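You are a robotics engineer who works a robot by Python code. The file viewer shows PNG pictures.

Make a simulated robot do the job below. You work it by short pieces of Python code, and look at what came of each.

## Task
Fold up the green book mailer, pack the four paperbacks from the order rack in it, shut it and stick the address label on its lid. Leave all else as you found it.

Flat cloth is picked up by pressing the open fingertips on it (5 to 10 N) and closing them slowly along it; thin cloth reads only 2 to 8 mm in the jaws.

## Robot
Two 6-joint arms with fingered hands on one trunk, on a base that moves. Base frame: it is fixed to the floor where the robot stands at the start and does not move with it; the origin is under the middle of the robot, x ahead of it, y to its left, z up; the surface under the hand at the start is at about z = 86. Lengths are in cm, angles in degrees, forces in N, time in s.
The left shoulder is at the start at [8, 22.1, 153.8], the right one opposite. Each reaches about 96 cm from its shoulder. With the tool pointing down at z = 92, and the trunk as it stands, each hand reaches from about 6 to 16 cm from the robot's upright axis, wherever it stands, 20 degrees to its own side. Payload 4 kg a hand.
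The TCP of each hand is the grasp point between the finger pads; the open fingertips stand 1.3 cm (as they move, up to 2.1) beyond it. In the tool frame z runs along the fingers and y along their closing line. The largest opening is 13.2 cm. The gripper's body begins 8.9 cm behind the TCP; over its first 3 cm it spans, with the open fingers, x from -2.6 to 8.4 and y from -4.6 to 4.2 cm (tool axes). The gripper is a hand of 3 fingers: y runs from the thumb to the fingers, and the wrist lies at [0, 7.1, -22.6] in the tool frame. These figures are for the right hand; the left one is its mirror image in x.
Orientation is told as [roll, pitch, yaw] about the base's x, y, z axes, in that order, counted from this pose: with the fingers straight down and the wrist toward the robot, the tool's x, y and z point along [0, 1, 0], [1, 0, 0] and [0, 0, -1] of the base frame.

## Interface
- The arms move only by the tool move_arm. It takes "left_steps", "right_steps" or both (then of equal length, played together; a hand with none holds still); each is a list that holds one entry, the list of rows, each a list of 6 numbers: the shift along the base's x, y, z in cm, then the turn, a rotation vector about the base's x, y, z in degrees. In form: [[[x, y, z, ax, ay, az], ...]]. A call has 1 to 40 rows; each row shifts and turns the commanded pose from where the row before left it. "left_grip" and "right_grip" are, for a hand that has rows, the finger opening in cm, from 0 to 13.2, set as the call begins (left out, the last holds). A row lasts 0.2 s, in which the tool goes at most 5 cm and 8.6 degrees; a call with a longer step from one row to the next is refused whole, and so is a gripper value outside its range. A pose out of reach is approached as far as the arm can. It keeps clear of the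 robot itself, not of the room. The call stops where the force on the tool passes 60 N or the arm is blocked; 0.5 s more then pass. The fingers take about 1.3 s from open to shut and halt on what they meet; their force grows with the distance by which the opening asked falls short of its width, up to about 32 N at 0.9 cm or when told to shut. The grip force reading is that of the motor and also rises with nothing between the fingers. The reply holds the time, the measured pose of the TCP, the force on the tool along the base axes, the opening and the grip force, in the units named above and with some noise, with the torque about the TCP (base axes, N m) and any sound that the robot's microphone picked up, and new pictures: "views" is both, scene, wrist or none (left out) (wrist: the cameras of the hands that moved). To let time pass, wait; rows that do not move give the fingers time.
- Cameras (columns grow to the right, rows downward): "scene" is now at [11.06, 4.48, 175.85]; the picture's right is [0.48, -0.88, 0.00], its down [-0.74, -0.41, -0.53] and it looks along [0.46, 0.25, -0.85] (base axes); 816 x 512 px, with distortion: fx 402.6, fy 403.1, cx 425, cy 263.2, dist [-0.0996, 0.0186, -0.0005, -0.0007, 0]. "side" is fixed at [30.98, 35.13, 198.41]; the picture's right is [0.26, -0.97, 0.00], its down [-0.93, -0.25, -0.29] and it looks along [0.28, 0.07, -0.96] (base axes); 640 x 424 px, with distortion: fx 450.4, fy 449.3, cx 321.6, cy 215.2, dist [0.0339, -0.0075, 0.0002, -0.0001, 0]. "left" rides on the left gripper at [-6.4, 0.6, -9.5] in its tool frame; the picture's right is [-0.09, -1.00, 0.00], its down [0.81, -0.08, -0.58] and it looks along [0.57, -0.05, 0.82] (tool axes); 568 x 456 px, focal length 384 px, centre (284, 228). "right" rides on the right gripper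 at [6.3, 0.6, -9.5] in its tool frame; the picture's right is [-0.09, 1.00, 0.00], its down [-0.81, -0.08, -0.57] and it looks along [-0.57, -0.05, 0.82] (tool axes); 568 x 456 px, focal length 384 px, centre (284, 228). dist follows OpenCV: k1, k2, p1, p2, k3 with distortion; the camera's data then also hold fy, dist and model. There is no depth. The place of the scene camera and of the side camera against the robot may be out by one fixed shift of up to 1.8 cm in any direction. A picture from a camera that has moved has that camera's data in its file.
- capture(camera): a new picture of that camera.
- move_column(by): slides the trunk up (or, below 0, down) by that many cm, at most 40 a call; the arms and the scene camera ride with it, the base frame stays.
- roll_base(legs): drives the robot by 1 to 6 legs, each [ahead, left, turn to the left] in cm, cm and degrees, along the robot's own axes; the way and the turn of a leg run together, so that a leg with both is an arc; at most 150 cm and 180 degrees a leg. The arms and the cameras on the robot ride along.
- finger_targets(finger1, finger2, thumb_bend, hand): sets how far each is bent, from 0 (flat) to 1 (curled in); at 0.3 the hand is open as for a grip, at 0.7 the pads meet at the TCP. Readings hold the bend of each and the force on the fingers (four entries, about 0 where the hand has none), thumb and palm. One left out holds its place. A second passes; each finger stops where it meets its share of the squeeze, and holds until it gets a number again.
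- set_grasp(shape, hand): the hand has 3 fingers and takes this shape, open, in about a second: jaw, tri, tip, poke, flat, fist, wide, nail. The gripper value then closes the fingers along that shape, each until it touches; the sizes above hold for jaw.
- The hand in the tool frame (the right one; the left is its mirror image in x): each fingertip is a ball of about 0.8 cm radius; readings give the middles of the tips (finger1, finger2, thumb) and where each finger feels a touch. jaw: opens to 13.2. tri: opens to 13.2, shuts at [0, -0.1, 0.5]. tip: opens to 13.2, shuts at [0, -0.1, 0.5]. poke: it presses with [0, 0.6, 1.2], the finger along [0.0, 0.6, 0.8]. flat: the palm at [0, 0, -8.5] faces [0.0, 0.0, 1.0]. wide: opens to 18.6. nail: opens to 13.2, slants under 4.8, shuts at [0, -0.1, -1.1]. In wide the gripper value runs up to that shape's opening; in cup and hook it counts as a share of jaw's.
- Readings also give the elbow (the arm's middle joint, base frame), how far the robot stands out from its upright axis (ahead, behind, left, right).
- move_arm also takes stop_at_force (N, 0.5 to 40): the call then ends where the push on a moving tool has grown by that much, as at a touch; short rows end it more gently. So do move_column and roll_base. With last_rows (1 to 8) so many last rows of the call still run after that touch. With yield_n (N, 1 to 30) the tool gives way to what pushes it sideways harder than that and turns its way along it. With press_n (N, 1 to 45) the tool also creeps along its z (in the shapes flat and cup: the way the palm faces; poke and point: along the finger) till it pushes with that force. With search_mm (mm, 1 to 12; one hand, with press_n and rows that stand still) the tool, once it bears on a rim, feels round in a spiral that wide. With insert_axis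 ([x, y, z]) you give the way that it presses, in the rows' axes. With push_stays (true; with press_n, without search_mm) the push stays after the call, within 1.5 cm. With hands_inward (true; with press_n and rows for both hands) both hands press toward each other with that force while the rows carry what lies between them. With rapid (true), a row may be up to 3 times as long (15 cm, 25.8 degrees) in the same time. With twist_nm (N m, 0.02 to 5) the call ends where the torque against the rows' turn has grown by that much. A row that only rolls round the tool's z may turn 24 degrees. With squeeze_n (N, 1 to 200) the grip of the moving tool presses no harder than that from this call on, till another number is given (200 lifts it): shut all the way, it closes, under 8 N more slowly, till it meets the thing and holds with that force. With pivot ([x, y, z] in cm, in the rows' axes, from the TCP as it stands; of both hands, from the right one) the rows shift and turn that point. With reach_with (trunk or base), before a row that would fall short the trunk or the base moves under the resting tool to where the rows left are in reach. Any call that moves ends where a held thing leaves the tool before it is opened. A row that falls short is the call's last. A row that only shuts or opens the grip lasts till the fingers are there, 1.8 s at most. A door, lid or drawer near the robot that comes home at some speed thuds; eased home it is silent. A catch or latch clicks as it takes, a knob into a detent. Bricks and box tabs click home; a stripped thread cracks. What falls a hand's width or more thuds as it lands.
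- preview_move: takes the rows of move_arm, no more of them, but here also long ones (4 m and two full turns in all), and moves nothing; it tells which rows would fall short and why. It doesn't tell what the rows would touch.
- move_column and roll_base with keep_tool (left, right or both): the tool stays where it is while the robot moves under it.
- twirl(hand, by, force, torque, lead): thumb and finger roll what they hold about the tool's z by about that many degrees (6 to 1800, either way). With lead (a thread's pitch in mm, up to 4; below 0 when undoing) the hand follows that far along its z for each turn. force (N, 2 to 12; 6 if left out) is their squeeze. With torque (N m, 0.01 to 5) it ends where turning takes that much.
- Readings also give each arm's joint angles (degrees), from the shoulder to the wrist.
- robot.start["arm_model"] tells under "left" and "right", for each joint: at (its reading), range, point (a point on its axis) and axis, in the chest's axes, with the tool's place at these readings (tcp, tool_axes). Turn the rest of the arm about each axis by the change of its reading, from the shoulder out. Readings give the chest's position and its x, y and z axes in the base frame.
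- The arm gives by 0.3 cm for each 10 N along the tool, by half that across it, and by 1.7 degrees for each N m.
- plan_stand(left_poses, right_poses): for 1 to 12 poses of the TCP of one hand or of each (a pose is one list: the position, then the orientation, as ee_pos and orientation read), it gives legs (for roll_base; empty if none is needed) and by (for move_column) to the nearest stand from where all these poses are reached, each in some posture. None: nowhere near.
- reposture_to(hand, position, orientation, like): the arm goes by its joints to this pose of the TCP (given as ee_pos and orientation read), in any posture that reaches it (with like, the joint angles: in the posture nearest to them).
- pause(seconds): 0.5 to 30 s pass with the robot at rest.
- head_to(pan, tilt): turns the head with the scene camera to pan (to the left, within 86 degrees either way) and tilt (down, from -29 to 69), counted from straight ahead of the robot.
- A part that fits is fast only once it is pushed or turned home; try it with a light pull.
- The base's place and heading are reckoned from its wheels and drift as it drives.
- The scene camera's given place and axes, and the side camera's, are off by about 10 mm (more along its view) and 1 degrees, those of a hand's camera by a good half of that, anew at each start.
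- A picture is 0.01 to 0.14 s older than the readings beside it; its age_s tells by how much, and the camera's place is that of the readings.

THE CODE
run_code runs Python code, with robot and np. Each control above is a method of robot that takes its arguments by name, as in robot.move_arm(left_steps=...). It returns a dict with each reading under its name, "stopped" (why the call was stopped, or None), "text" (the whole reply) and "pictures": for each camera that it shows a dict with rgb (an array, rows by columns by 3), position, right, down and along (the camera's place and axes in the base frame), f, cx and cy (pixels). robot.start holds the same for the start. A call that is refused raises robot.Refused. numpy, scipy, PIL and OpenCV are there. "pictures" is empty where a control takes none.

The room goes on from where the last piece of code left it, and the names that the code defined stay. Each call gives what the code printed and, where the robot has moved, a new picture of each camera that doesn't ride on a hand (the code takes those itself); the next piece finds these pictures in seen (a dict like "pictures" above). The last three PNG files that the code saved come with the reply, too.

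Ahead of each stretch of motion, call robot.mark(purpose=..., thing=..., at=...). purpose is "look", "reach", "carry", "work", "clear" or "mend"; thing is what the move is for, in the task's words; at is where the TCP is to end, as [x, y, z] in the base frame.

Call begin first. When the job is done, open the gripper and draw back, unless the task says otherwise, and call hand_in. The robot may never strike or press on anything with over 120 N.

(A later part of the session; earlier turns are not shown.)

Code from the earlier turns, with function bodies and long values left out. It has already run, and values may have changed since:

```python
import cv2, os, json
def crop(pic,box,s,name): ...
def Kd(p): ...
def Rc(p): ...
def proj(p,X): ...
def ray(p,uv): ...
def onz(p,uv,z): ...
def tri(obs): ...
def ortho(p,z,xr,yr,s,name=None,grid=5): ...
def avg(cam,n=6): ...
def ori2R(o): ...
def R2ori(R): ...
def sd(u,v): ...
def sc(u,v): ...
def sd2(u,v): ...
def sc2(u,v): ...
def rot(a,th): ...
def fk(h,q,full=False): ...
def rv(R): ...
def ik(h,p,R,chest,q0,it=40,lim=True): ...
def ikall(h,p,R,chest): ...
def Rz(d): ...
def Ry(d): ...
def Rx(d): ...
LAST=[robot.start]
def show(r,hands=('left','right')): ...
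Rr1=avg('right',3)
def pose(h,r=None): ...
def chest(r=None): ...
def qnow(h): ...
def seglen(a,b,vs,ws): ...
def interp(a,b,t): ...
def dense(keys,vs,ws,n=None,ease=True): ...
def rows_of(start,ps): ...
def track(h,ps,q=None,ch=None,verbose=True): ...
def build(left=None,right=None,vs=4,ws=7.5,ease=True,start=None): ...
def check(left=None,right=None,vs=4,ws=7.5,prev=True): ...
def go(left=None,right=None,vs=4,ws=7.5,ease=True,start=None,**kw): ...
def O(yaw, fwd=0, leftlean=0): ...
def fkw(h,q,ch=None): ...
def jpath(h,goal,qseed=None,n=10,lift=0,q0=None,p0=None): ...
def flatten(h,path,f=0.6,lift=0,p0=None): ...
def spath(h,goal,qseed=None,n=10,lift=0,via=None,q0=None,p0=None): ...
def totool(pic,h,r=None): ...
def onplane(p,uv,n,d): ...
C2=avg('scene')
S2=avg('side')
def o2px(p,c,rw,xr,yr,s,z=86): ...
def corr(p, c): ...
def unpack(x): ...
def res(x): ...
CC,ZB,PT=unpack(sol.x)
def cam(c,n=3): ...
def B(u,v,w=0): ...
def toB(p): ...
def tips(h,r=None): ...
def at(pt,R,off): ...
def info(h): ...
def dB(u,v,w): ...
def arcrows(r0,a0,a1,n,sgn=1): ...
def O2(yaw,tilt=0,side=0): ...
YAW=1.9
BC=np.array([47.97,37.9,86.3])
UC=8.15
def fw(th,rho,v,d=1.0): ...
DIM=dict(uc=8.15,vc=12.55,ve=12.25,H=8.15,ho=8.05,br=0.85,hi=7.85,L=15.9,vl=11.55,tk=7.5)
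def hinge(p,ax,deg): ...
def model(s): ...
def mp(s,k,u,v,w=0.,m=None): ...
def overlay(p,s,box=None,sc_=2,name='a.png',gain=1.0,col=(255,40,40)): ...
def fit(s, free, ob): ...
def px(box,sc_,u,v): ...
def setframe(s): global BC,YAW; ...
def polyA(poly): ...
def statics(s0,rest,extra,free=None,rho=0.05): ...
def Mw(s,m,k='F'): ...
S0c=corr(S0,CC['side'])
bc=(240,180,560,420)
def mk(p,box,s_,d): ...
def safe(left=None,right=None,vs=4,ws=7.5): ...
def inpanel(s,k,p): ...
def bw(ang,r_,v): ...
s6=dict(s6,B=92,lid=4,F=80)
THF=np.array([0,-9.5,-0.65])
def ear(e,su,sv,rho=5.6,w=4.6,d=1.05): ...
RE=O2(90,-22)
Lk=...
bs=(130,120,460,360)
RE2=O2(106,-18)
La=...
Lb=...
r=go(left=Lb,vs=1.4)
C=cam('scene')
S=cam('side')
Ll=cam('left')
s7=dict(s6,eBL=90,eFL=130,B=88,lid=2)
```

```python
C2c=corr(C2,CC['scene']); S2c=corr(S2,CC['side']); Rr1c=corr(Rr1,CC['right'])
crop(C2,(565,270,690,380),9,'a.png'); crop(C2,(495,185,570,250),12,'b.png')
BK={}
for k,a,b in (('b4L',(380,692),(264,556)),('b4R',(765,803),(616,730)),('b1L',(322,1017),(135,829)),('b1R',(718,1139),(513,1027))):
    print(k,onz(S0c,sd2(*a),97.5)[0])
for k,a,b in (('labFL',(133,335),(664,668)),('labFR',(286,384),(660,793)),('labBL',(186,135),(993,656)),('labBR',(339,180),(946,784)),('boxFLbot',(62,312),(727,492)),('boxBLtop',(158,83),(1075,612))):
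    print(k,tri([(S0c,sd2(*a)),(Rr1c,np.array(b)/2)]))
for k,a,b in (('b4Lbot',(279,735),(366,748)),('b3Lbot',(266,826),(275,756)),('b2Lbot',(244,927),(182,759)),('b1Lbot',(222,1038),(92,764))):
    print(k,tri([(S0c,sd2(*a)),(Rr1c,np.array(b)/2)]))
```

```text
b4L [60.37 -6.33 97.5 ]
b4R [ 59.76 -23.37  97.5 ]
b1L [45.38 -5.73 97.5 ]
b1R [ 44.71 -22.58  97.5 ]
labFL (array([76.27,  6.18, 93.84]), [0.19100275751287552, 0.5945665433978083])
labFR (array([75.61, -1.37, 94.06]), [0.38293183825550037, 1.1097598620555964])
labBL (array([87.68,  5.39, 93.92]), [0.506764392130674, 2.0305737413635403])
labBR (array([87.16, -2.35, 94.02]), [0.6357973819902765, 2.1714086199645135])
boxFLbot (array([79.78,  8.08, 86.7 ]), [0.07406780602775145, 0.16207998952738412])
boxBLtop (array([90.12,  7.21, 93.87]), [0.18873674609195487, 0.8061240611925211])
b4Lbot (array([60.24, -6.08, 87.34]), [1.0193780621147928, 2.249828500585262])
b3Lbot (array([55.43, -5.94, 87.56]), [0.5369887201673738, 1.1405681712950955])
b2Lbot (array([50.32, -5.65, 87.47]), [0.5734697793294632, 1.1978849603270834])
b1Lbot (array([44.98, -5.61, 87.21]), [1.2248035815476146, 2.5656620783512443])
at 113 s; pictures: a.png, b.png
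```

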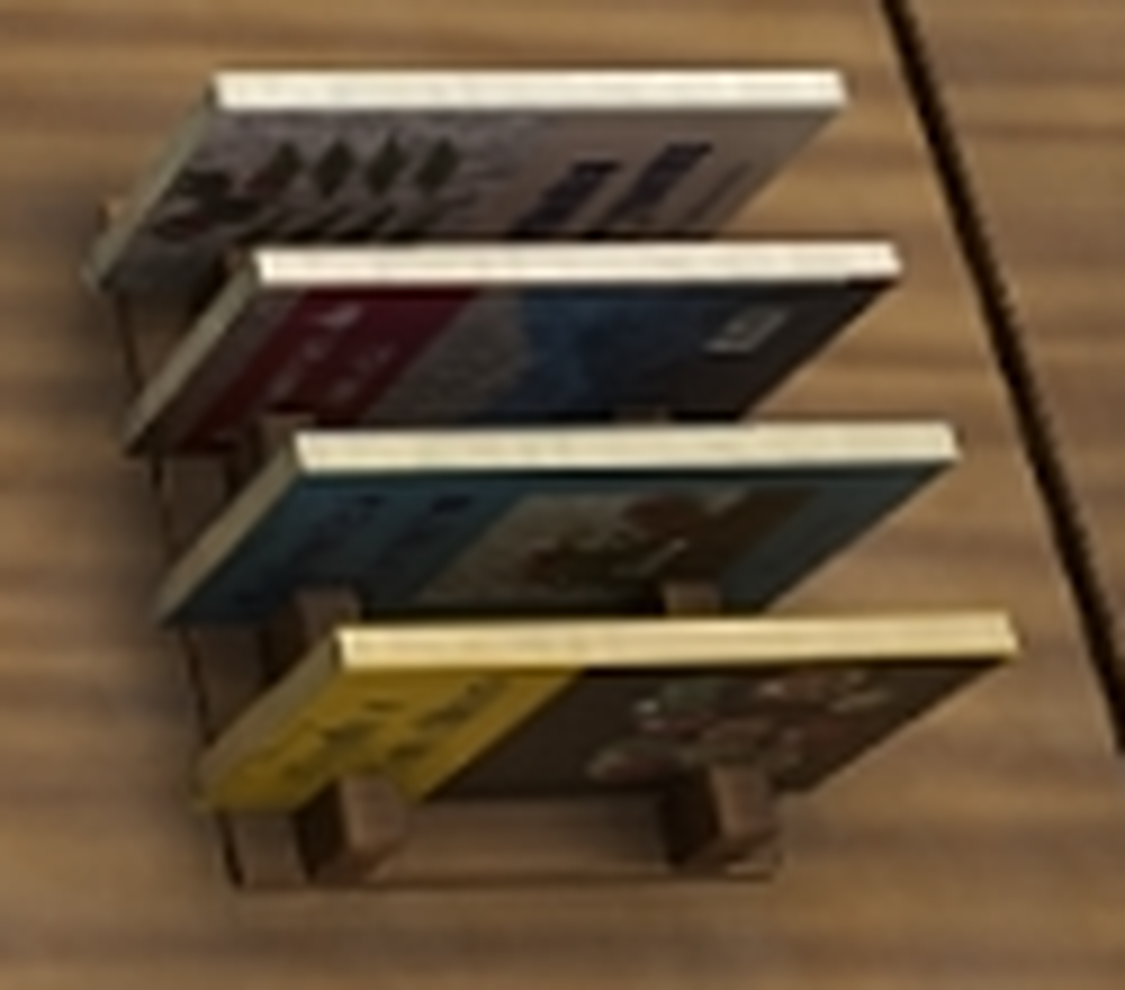

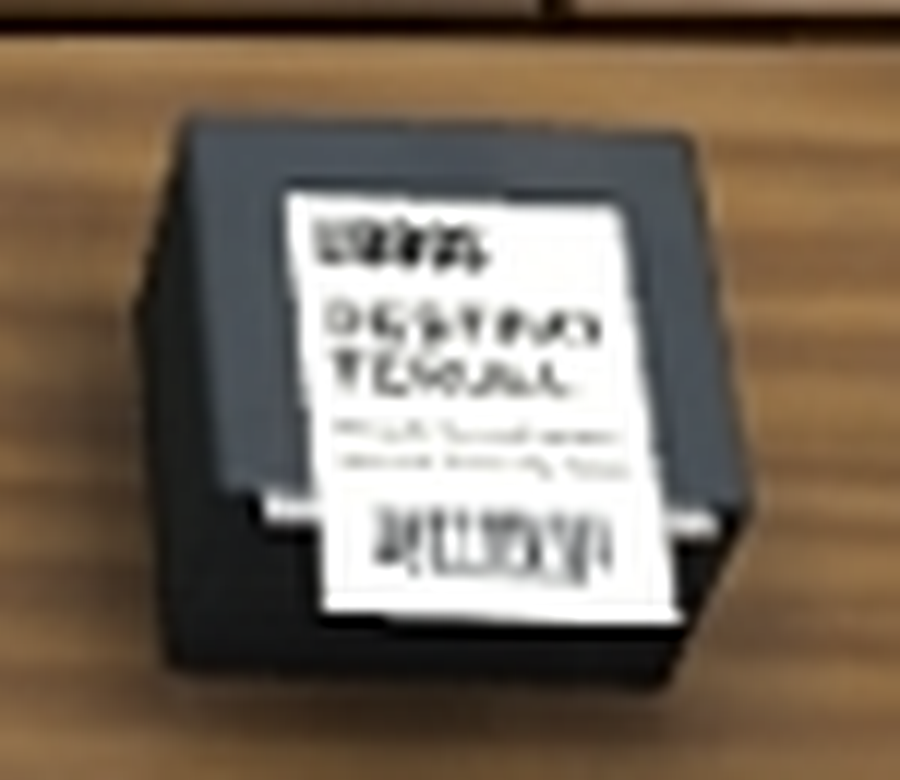

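```python
RHL=O2(118,0); HPL=(-0.6,22.6)
La=[at(B(-3.2,13.2,4.4),O2(92,-18),THF),at(B(-1.5,16.5,6.5),O2(98,-12),THF),(B(-1,24.5,5.5),O2(105,-6))]
safe(left=La,vs=2.5)
robot.mark(purpose='reach',thing='left side wall, to hold the mailer down',at=B(*HPL,1.3).tolist())
r=go(left=La,vs=2.5)
pr,Rq=pose('right')
Lk=[(B(*HPL,3.6),RHL)]; Rk=[(pr+[0,-0.5,3],Rq),(B(2,-27,7),O2(-100,-10))]
safe(Lk,Rk,vs=2)
r=go(Lk,Rk,vs=1.6,ws=4,left_grip=10.5,right_grip=3); info('left')
r=go(left=[(B(*HPL,0.8),RHL)],vs=0.5,ease=False,stop_at_force=5)
r=robot.move_arm(left_steps=[[[0,0,0,0,0,0]]*2],press_n=24,push_stays=True,insert_axis=[0,0,-1]); show(r,('left',)); info('left')
r=robot.finger_targets(finger1=0.92,finger2=0.92,thumb_bend=0.13,hand='right'); show(r,('right',)); print(r['right_fingertips'],r['right_bend']); info('right')
C=cam('scene');S=cam('side');Ll=cam('left');Rr=cam('right')
s7=dict(s7,eBL=87,eFL=87,B=86,lid=0,F=82)
overlay(C,s7,bc,4,'b.png'); overlay(Rr,s7,None,2,'c.png',gain=1.3); overlay(Ll,s7,None,2,'a.png',gain=1.2)
```

```text
left n 6 maxerr 0.00 bad [] min [  25.  -13.   90.   46. -100.   70.] max [ 32. -11. 104.  55. -92.  89.] end [ 25. -13. 104.  46. -92.  89.] step 8.0
t 114.6 stopped: None | base [8.76, 35.29, -1.8] chest [8.58, 35.45, 154.0]
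  left [47.47, 59.64, 91.94] [0.0, 5.9, 110.7] F [-1.2, 0.5, 0.4] T [-0.01, 0.03, 0.03] w 6.34 gf 0.1 ff [0.0, 0.0, 0.0, 0.1, 0.0, 0.0] q [25.0, -13.9, 0.0, 105.3, 45.8, -92.5, 89.7]
  > left joints allow a turn about the tool's z of: [40.0, -70.0]
left n 7 maxerr 0.01 bad [] min [ 16. -15. 104.  38. -91.  91.] max [ 25. -14. 105.  45. -77. 105.] end [ 16. -15. 104.  38. -77. 105.] step 3.0
right n 7 maxerr 0.01 bad [] min [   8.   -5.   84.   38. -104.   80.] max [ 18.   7.  95.  49. -75. 105.] end [  18.    7.   84.   49. -104.   80.] step 6.0
t 115.8 stopped: stopped in row 4 (right hand): the held thing left the tool; the commanded pose is now the measured one | base [8.76, 35.29, -1.8] chest [8.95, 35.33, 153.87]
  left [47.83, 59.19, 91.64] [0.4, 4.3, 113.4] F [0.8, -0.2, -0.3] T [0.01, 0.02, 0.0] w 10.6 gf 0.1 ff [0.0, 0.0, 0.1, 0.0, 0.1, 0.1] q [23.3, -14.4, 0.0, 105.7, 44.3, -89.5, 92.7]
  right [53.25, 12.07, 88.8] [0.0, 0.4, -119.2] F [-0.5, 0.1, -0.9] T [-0.02, 0.03, 0.01] w 4.53 gf 3.7 ff [0.1, 0.0, 0.1, 0.0, 0.0, 0.0] q [9.7, -5.2, 0.0, 93.6, 39.2, -77.8, 102.2]
  > left joints allow a turn about the tool's z of: [40.0, -70.0]
  > right joints allow a turn about the tool's z of: [50.0, -60.0]
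  > stopped in row 4 (right hand): the held thing left the tool; the commanded pose is now the measured one
  tips(B) [[-1.28, 29.89, 4.25], [-3.6, 29.21, 4.29], [1.2, 17.94, 5.48]] touch None
t 118.6 stopped: stopped in row 10 (left hand): the force on the tool changed by as much as was asked; the commanded pose now lies on the row's line, as far along as the tool got | base [8.76, 35.29, -1.8] chest [8.96, 35.36, 153.87]
  left [48.07, 58.11, 87.69] [0.0, 0.6, 122.7] F [0.0, 0.0, -0.5] T [0.0, 0.02, 0.0] w 10.56 gf 0.1 ff [0.0, 0.0, 0.0, 0.0, 0.0, 0.0] q [17.4, -15.6, 0.0, 101.1, 39.9, -75.2, 100.6]
  > left joints allow a turn about the tool's z of: [70.0, -50.0]
  > stopped in row 10 (left hand): the force on the tool changed by as much as was asked; the commanded pose now lies on the row's line, as far along as the tool got
t 119.4 stopped: None | base [8.76, 35.28, -1.8] chest [8.84, 35.06, 153.92]
  left [48.19, 57.98, 87.53] [-0.3, -0.2, 122.9] F [0.9, -1.8, 20.1] T [0.58, 0.43, -0.05] w 10.45 gf 0.1 ff [6.4, 9.0, 0.0, 0.0, 4.6, 0.1] q [16.7, -15.3, 0.0, 100.5, 39.1, -74.4, 101.1]
  > left joints allow a turn about the tool's z of: [70.0, -50.0]
  tips(B) [[-2.2, 28.69, 0.78], [-4.3, 27.71, 0.74], [2.39, 17.1, 0.88]] touch [[-1.04, 6.48, 1.29], [1.3, 6.55, 1.33], [0.19, -6.74, 1.2]]
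t 121.6 stopped: None | base [8.76, 35.29, -1.8] chest [8.73, 35.07, 153.99]
  right [53.23, 12.12, 88.88] [0.1, 0.2, -119.3] F [0.1, -0.2, -0.9] T [0.0, -0.03, 0.0] w 5.52 gf 0.1 ff [0.0, 0.0, 0.1, 0.0, 0.0, 0.1] q [9.3, -5.1, 0.0, 93.4, 39.1, -77.2, 102.6]
[[1.19, -2.04, -2.97], [-1.22, -2.02, -2.99], [-0.02, -8.34, -0.01]] [0.92, 0.92, 0.3]
  tips(B) [[1.82, -22.51, 5.56], [-0.15, -21.13, 5.57], [4.5, -16.67, 2.62]] touch None
at 122 s; pictures: scene, side, b.png, c.png, a.png
```

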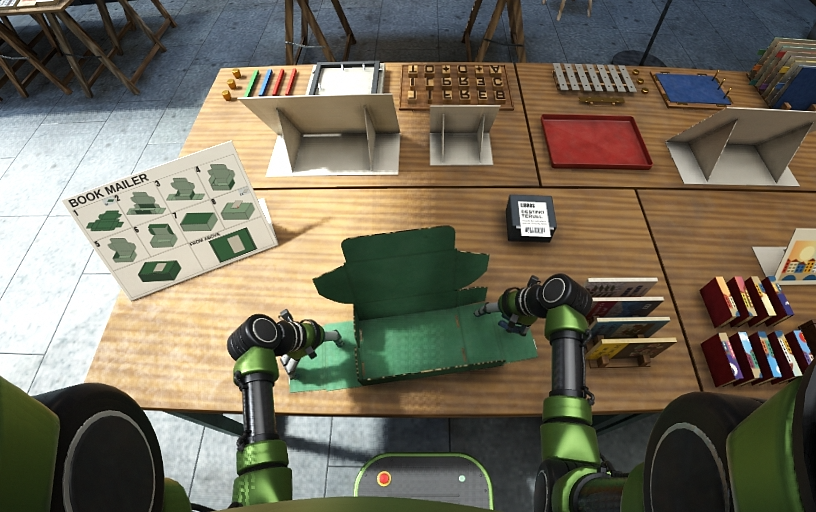

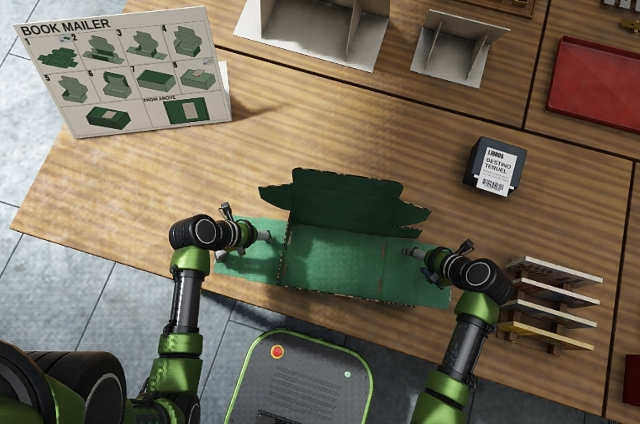

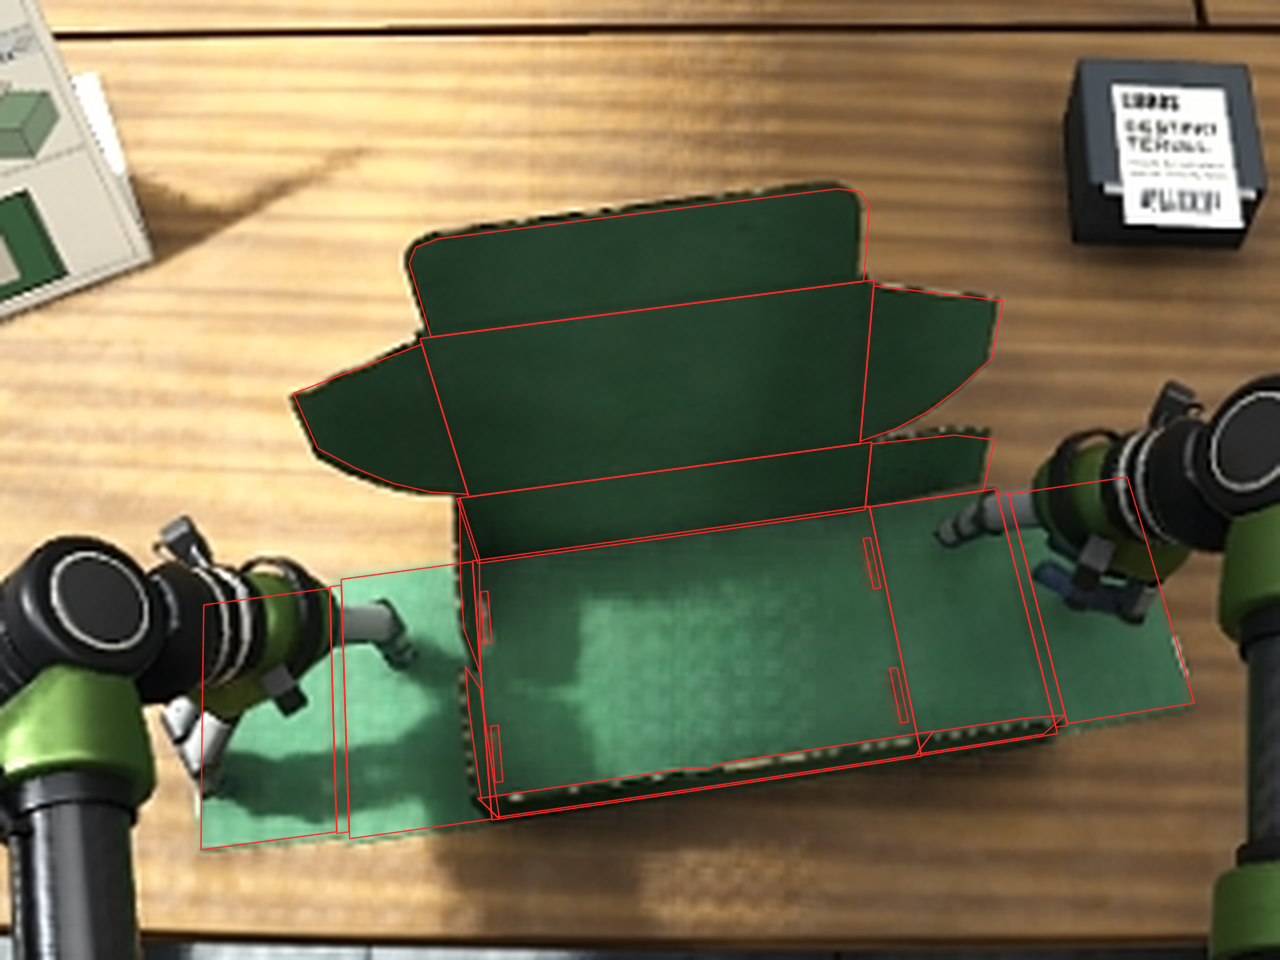

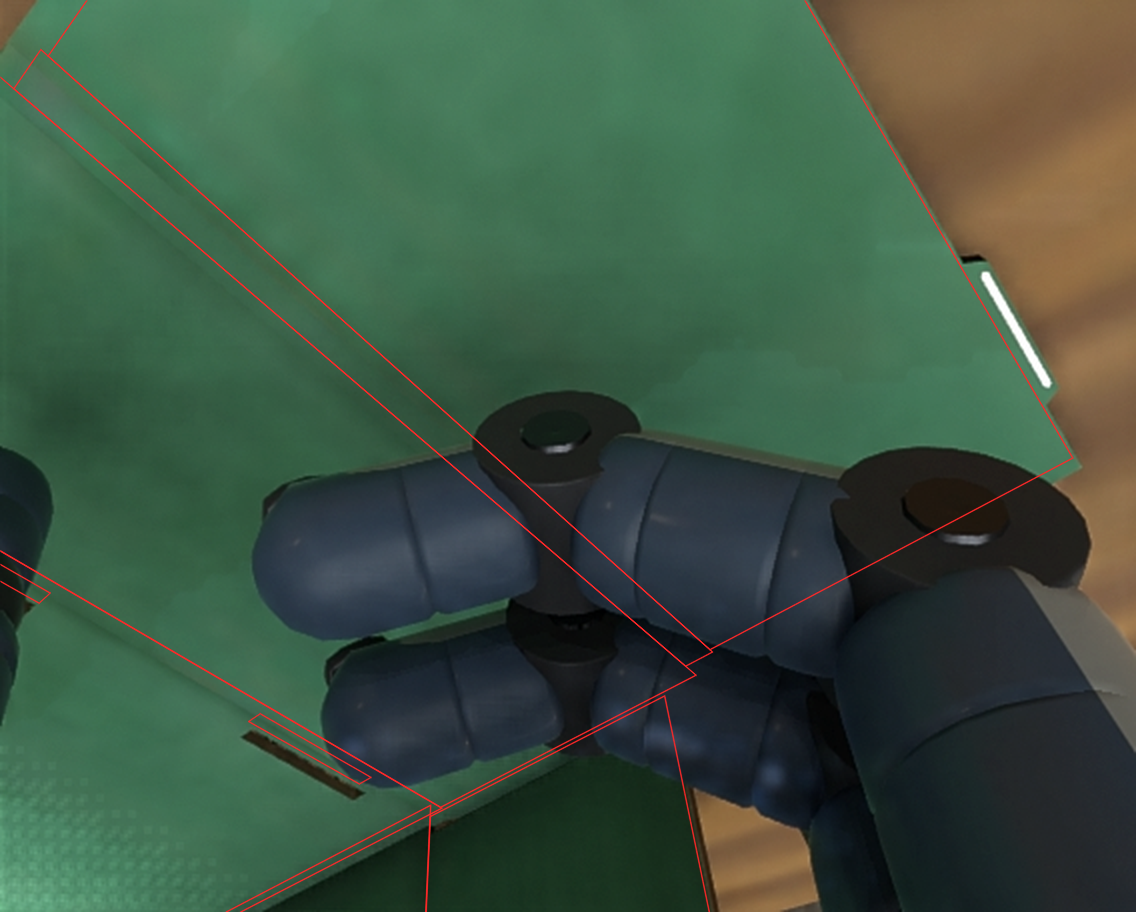

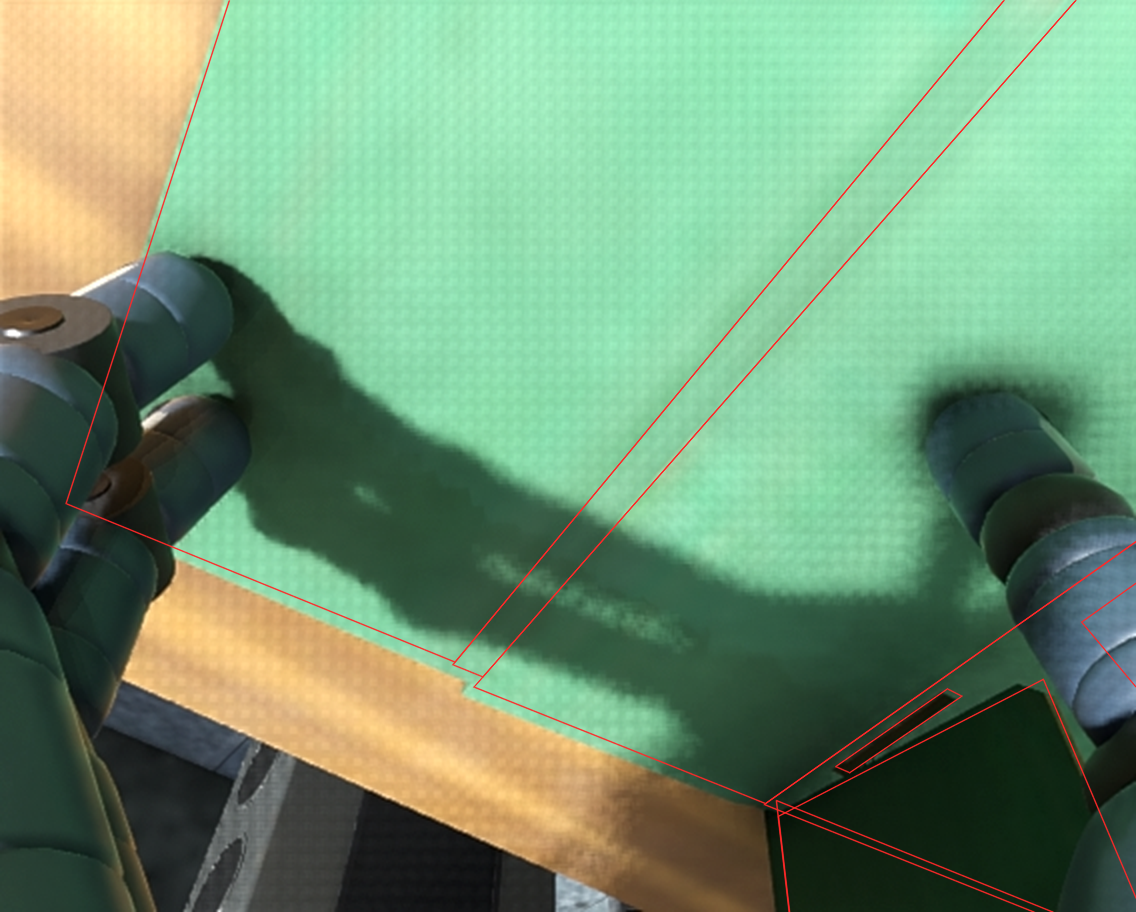

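```python
import inspect
print(s7, BC, YAW)
ps=cam('scene'); pd=cam('side')
overlay(ps,s7,bc,4,'a.png'); overlay(pd,s7,bs,3.5,'b.png')
```

```text
{'x': np.float64(51.05), 'y': np.float64(35.5), 'yaw': 6.1, 'F': 82, 'B': 86, 'lid': 0, 'eBL': 87, 'eFL': 87} [51.05 35.5  86.3 ] 6.1
at 122 s; pictures: a.png, b.png
```

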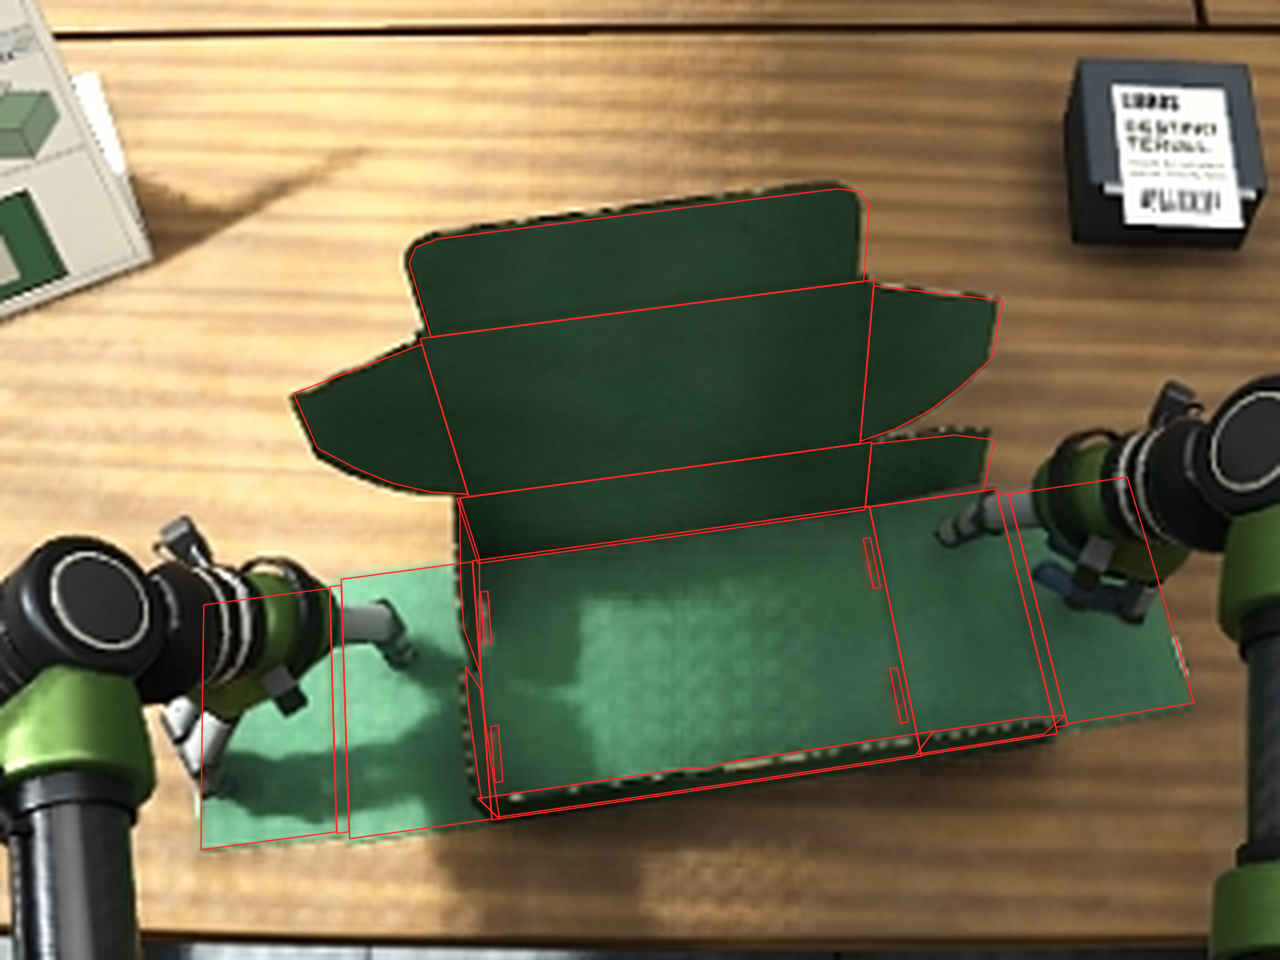

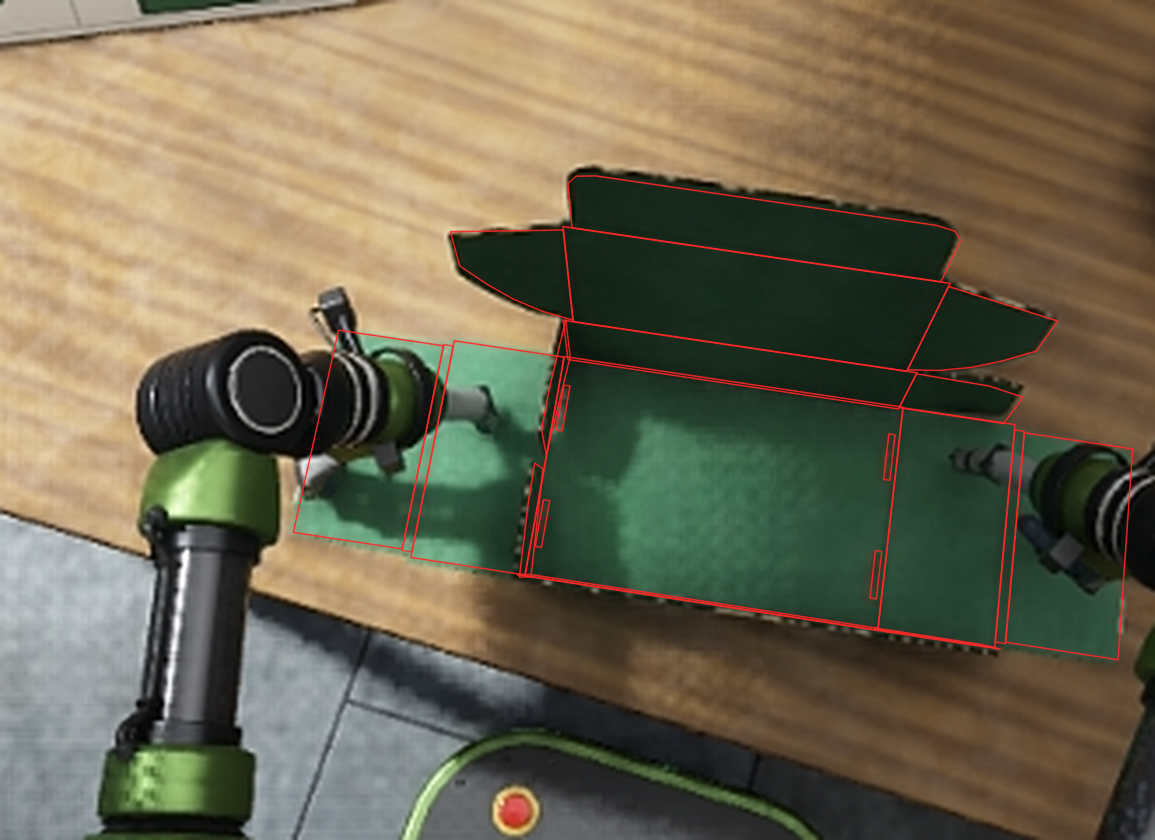

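```python
r=robot.capture(camera='right'); print(r['text']); LAST[0]=r if 'right_ee_pos' in r else LAST[0]
crop(ps,(0,0,816,512),1.6,'a.png'); crop(pd,(0,0,640,424),2,'b.png'); crop(r['pictures']['right'],(0,0,568,456),1.6,'c.png')
```

```text
taken
at 122 s; pictures: a.png, b.png, c.png
```

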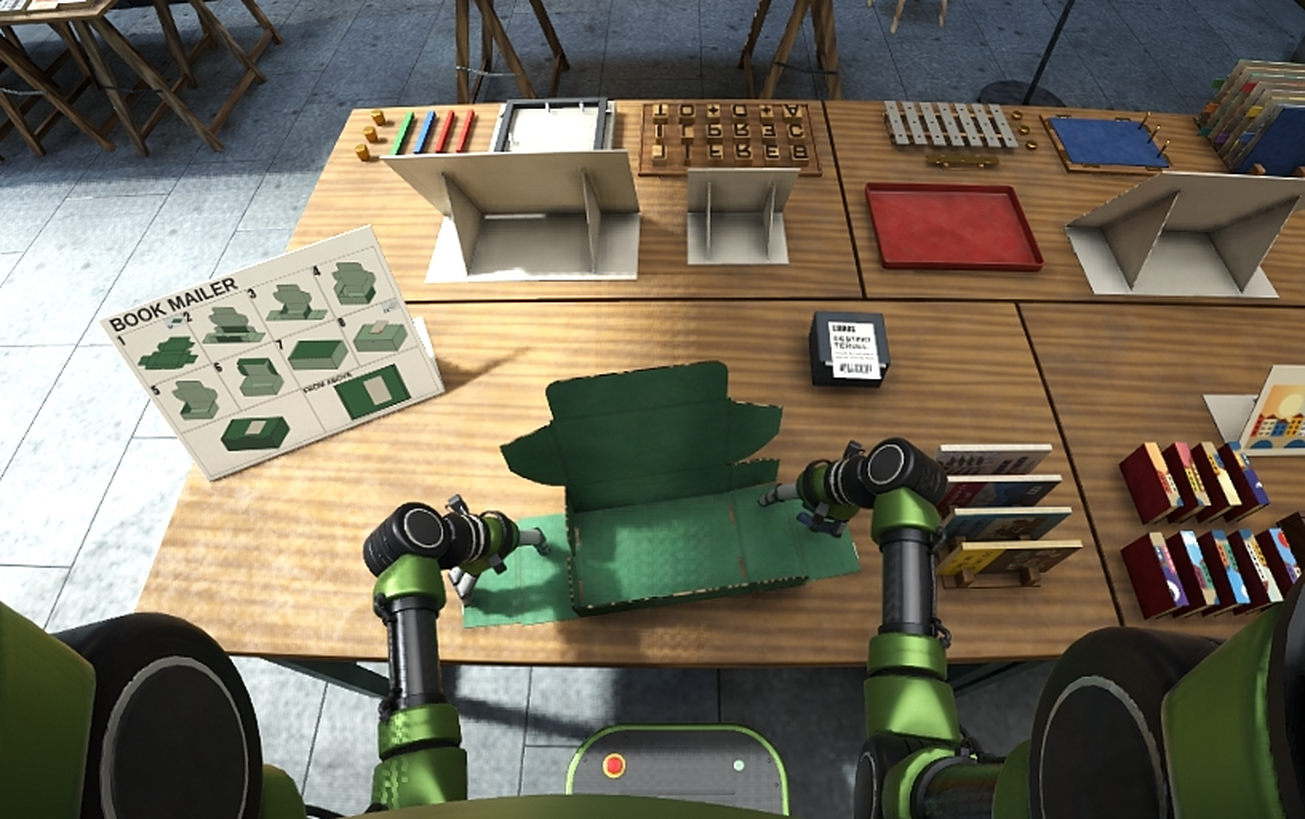

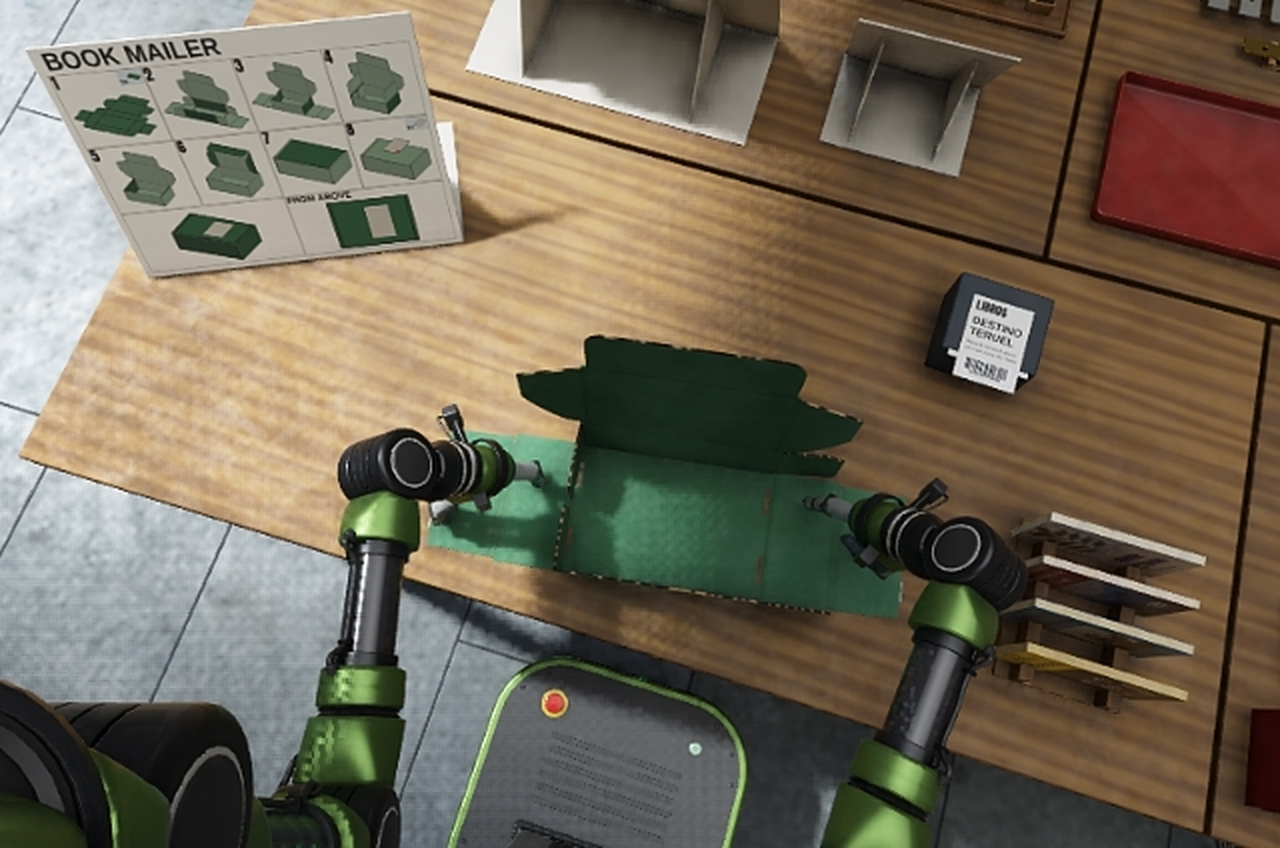

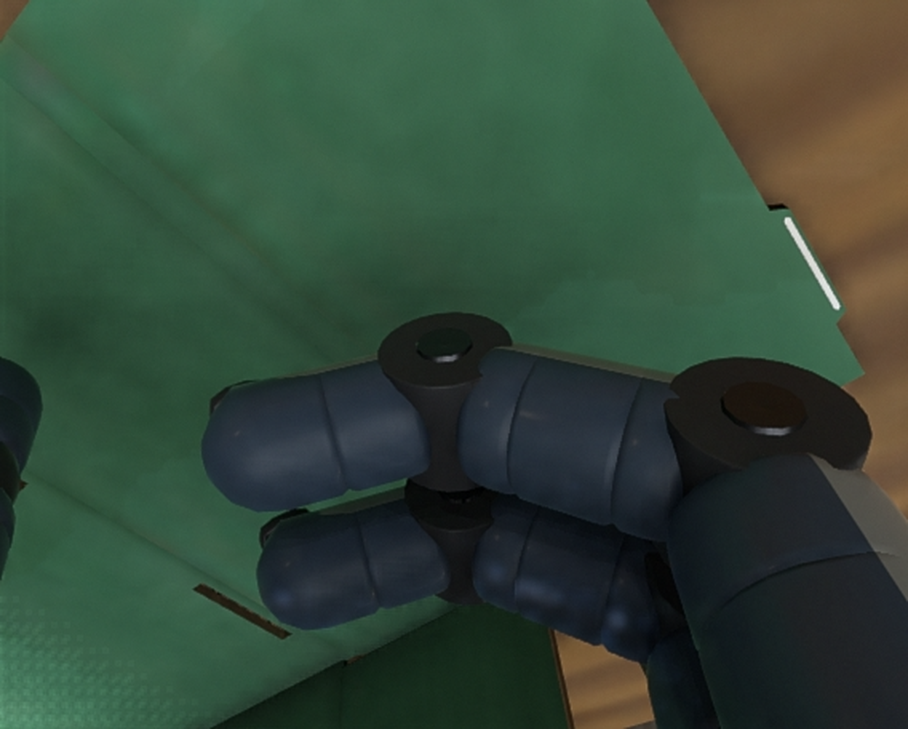

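```python
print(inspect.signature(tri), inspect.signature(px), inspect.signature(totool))
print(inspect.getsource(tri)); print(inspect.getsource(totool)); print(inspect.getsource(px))
def T2(h,a,b):
    P=tri([(ps,px(bc,4,*a)),(pd,px(bs,3.5,*b))]) 
    P=P[0] if isinstance(P,tuple) else P
    p,R=pose(h); return ((np.array(P)-p)@R).round(1)
try:
    print('L gray',T2('left',(287,693),(390,458)),'L cam',T2('left',(180,540),(333,305)),'R gray',T2('right',(1097,556),(1066,553)),'L wrist cap',T2('left',(98,610),(265,388)))
except Exception as e: print(e)
crop(ps,(215,295,355,400),8,'a.png'); crop(pd,(160,190,290,290),8,'b.png')
```

```text
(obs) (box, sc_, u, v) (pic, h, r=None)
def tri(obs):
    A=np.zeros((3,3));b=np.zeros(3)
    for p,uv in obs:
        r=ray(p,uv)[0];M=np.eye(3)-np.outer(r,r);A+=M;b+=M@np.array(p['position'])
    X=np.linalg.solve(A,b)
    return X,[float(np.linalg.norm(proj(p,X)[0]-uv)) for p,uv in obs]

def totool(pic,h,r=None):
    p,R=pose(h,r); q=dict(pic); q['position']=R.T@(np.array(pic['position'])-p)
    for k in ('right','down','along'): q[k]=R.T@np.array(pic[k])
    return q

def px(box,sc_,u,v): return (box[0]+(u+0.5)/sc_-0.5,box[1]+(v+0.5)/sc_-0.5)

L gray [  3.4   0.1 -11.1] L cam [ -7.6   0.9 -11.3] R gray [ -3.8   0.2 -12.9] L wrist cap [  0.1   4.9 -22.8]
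at 122 s; pictures: a.png, b.png
```

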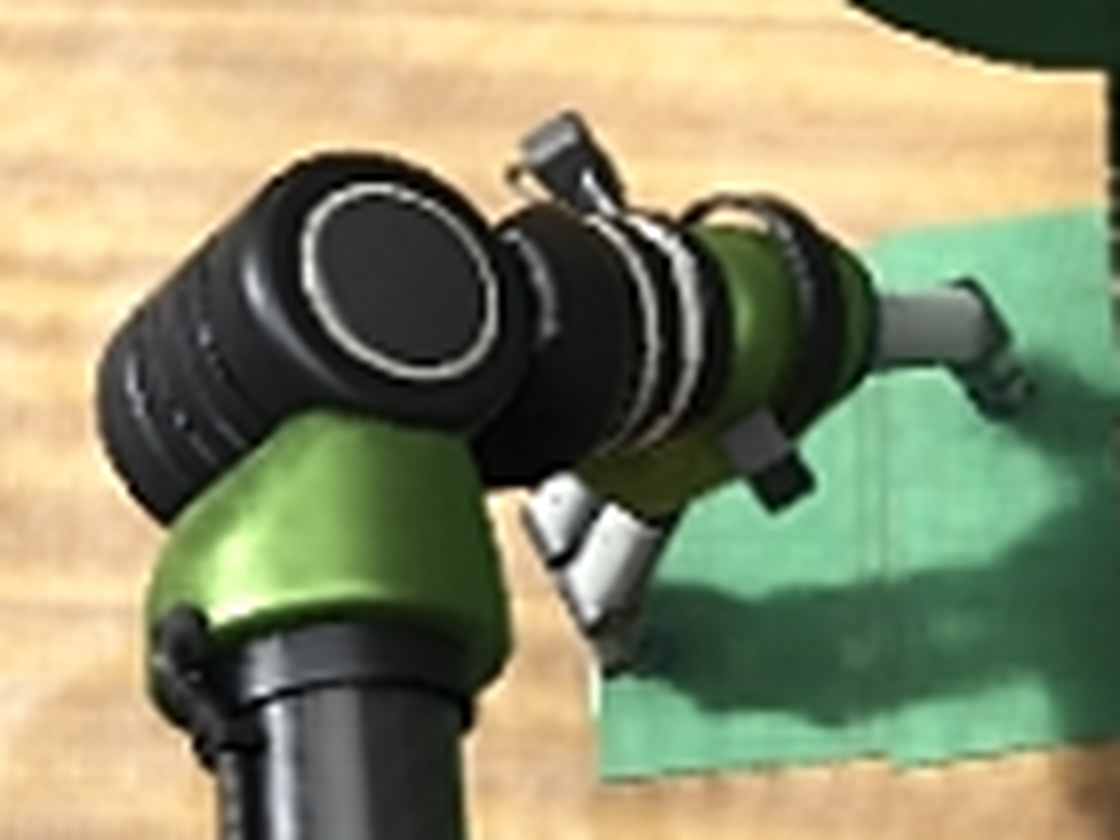

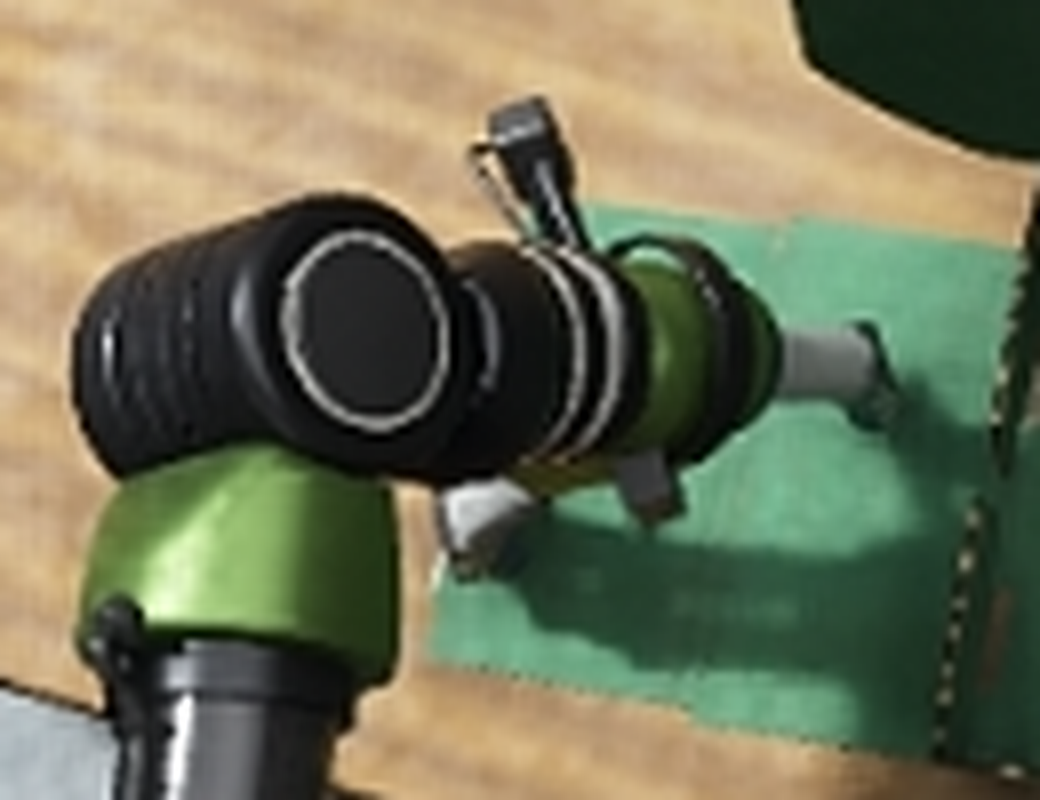

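```python
def hsph(h,mode='stick',op=4.0):
    m=1 if h=='right' else -1; S=[]
    def cap(a,b,r,n,nm):
        for t in np.linspace(0,1,n): S.append((np.array(a)*(1-t)+np.array(b)*t,r,nm))
    cap((0,-1.8,-11.2),(0,1.6,-11.2),2.8,3,'palm'); cap((0,1,-13),(0,7.07,-22.57),3.6,5,'neck'); S.append((np.array([0,7.07,-22.57]),5.5,'wrist'))
    cap((m*6.6,0.6,-10.2),(m*7.3,0.9,-11.3),1.7,2,'cam'); cap((m*3,2,-14),(m*7,0.9,-11.5),0.9,3,'cam'); S.append((np.array([-m*3.5,0.1,-11.6]),1.3,'lug'))
    if mode=='stick':
        cap((0,-3.6,-9),(0,-9.5,-0.65),0.95,8,'thumb')
        for x in (1.2,-1.2): cap((x,3.4,-9),(x,4.3,-4),1.15,4,'fing'); cap((x,4.3,-4),(x,1.4,-1.9),1.15,3,'fing'); cap((x,1.4,-1.9),(x,-1.2,-2.8),1.0,3,'fing')
    else:
        t=op/2+0.8; tz=0.45 if mode=='jaw' else -0.4
        k=3.9+0.42*op/2+ (0.0); 
        for x,sg,nm in ((0,-1,'thumb'),(1.2,1,'fing'),(-1.2,1,'fing')):
            cap((x,sg*3.5,-9),(x,sg*k,-4.4),1.1,4,nm); cap((x,sg*k,-4.4),(x,sg*t,tz),0.9,5,nm)
    return S
def pdist(P,M,poly):
    q=(P-M[:3,3])@M[:3,:3]; c=np.array(poly,np.float32)
    d=np.array([max(0,-cv2.pointPolygonTest(c,(float(a),float(b)),True)) for a,b in q[:,:2]])
    return np.hypot(d,np.maximum(0,np.abs(q[:,2]+0.15)-0.15))
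BOOKS=[(45.2,-5.9),(50.3,-5.9),(55.4,-5.9),(60.3,-5.9)]
def clear(h,p,R,s,mode='stick',op=4.0,skip=(),books=True,n=3):
    S=hsph(h,mode,op); P=np.array([c for c,_,_ in S])@R.T+p; r=np.array([x[1] for x in S]); out={}
    for k,(M,poly) in model(s).items():
        if k in skip or k[0]=='s': continue
        d=pdist(P,M,poly)-r; i=d.argmin(); out[k+':'+S[i][2]]=d[i]
    d=P[:,2]-86-r; out['table:'+S[d.argmin()][2]]=d.min()
    if books:
        e=np.maximum(0,np.abs(P-[52.5,-14.5,92])-[8.6,8.9,6]); d=np.linalg.norm(e,axis=1)-r; out['books:'+S[d.argmin()][2]]=d.min()
    return [(k,round(float(v),1)) for k,v in sorted(out.items(),key=lambda kv:kv[1])[:n]]
Rr=O2(-92,-19)
K=[at(B(4.6,-17.4,7.0),O2(-112,-7),THF),at(B(6.2,-18.2,9.8),O2(-102,-13),THF),at(B(9.6,-18.2,9.9),O2(-94,-18),THF),at(B(10.9,-18,7.6),Rr,THF),at(B(10.6,-17.8,4.7),Rr,THF)]
D=dense([pose('right')]+K,4,7.5)
for p,R in D: print(toB(p+R@THF).round(1),clear('right',p,R,s7))
ES=(0,15,30,45,60,75,90,104,118,131)
K2=[at(ear(e,1,-1,w=4.5),O2(-92,-19-3*e/131),THF) for e in ES]
for e,(p,R) in zip(ES,K2): print(e,clear('right',p,R,dict(s7,eBR=e)))
check(right=K+K2)
```

```text
[  5.1 -16.1   4.1] [('eBR:thumb', 2.3), ('oR:thumb', 3.2), ('table:thumb', 3.5)]
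[  4.8 -16.8   5.8] [('eBR:thumb', 2.6), ('oR:thumb', 4.8), ('B:thumb', 4.8)]
[  4.9 -17.5   7.4] [('eBR:thumb', 2.7), ('wR:thumb', 4.4), ('B:thumb', 5.5)]
[  5.8 -17.9   9.1] [('eBR:thumb', 2.3), ('wR:thumb', 3.2), ('B:thumb', 5.5)]
[  7.5 -18.2   9.8] [('eBR:thumb', 1.8), ('wR:thumb', 1.9), ('B:thumb', 5.3)]
[  9.8 -18.2   9.5] [('eBR:thumb', 1.5), ('wR:thumb', 1.9), ('B:thumb', 5.2)]
[ 10.8 -17.9   6.5] [('eBR:thumb', 1.1), ('table:fing', 3.3), ('iR:fing', 3.3)]
[ 10.6 -17.8   4.7] [('eBR:thumb', 0.8), ('table:fing', 1.5), ('iR:fing', 1.6)]
0 [('eBR:thumb', -0.3), ('iR:fing', 1.0), ('table:fing', 1.3)]
15 [('eBR:thumb', -0.2), ('iR:fing', 0.9), ('table:fing', 1.2)]
30 [('eBR:thumb', -0.2), ('iR:fing', 0.9), ('table:fing', 1.2)]
45 [('eBR:thumb', -0.2), ('iR:fing', 0.8), ('table:fing', 1.1)]
60 [('eBR:thumb', -0.1), ('iR:fing', 0.7), ('table:fing', 1.0)]
75 [('eBR:thumb', -0.1), ('iR:fing', 0.7), ('table:fing', 1.0)]
90 [('eBR:thumb', -0.0), ('iR:fing', 0.6), ('table:fing', 0.9)]
104 [('eBR:thumb', -0.0), ('iR:fing', 0.5), ('bR:fing', 0.8)]
118 [('eBR:thumb', 0.0), ('bR:fing', 0.5), ('iR:fing', 0.5)]
131 [('eBR:thumb', 0.1), ('oR:fing', 0.4), ('bR:fing', 0.6)]
right n 11 maxerr 0.01 bad [] min [  11.   -3.   37.   41. -103.   58.] max [ 18.  30.  92.  58. -81.  99.] end [ 11.  11.  63.  58. -97.  68.] step 19.0
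every row is in reach
right fingertips at the last pose, as now bent (base frame): [[57.1, 18.9, 90.0], [54.7, 18.7, 90.0], [55.4, 25.7, 89.7]]
at 122 s; pictures: scene, side
```

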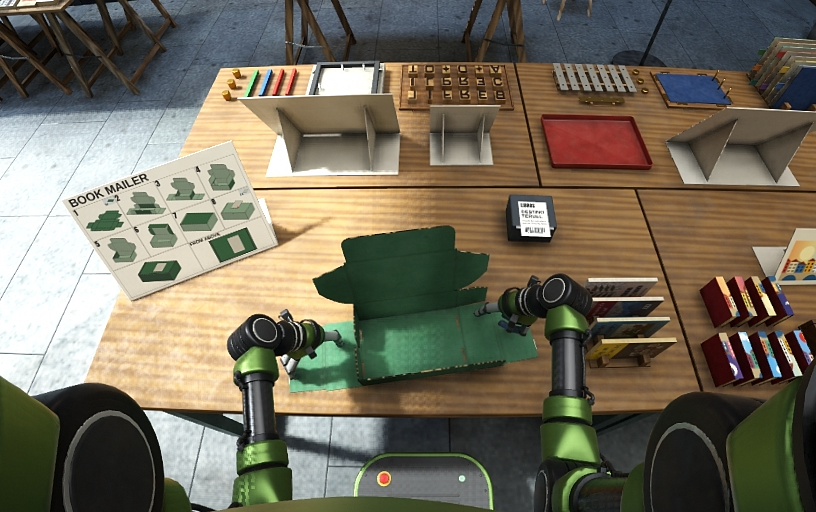

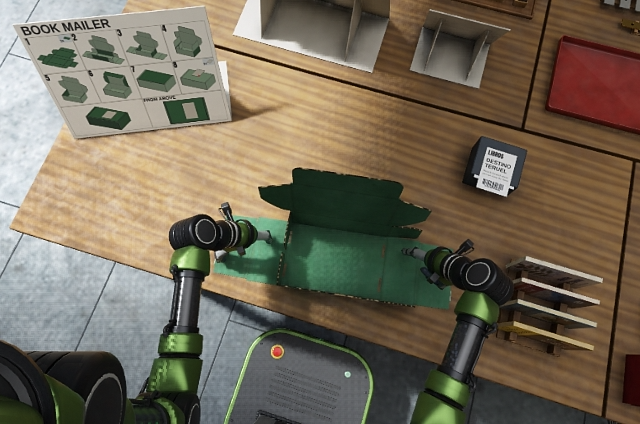

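```python
robot.mark(purpose='reach',thing='back right ear of the mailer',at=K[-1][0].round(1).tolist())
r=go(right=K,vs=2.6,ws=6); info('right'); print(r['right_fingertips'])
```

```text
t 124.2 stopped: None | base [8.76, 35.29, -1.8] chest [8.93, 35.11, 153.95]
  right [64.18, 10.19, 87.42] [0.0, 19.4, -86.0] F [0.3, 0.6, 1.2] T [0.01, 0.0, 0.01] w 6.2 gf 0.0 ff [0.0, 0.0, 0.0, 0.0, 0.0, 0.0] q [16.4, 30.1, 0.0, 36.7, 52.9, -95.9, 58.5]
  > right joints allow a turn about the tool's z of: [100.0, -20.0]
  tips(B) [[11.59, -25.67, 4.6], [9.18, -25.61, 4.61], [10.69, -18.1, 4.57]] touch None
[[1.19, -2.04, -2.97], [-1.22, -2.02, -2.99], [0.01, -9.13, -0.44]]
at 124 s; pictures: scene, side
```

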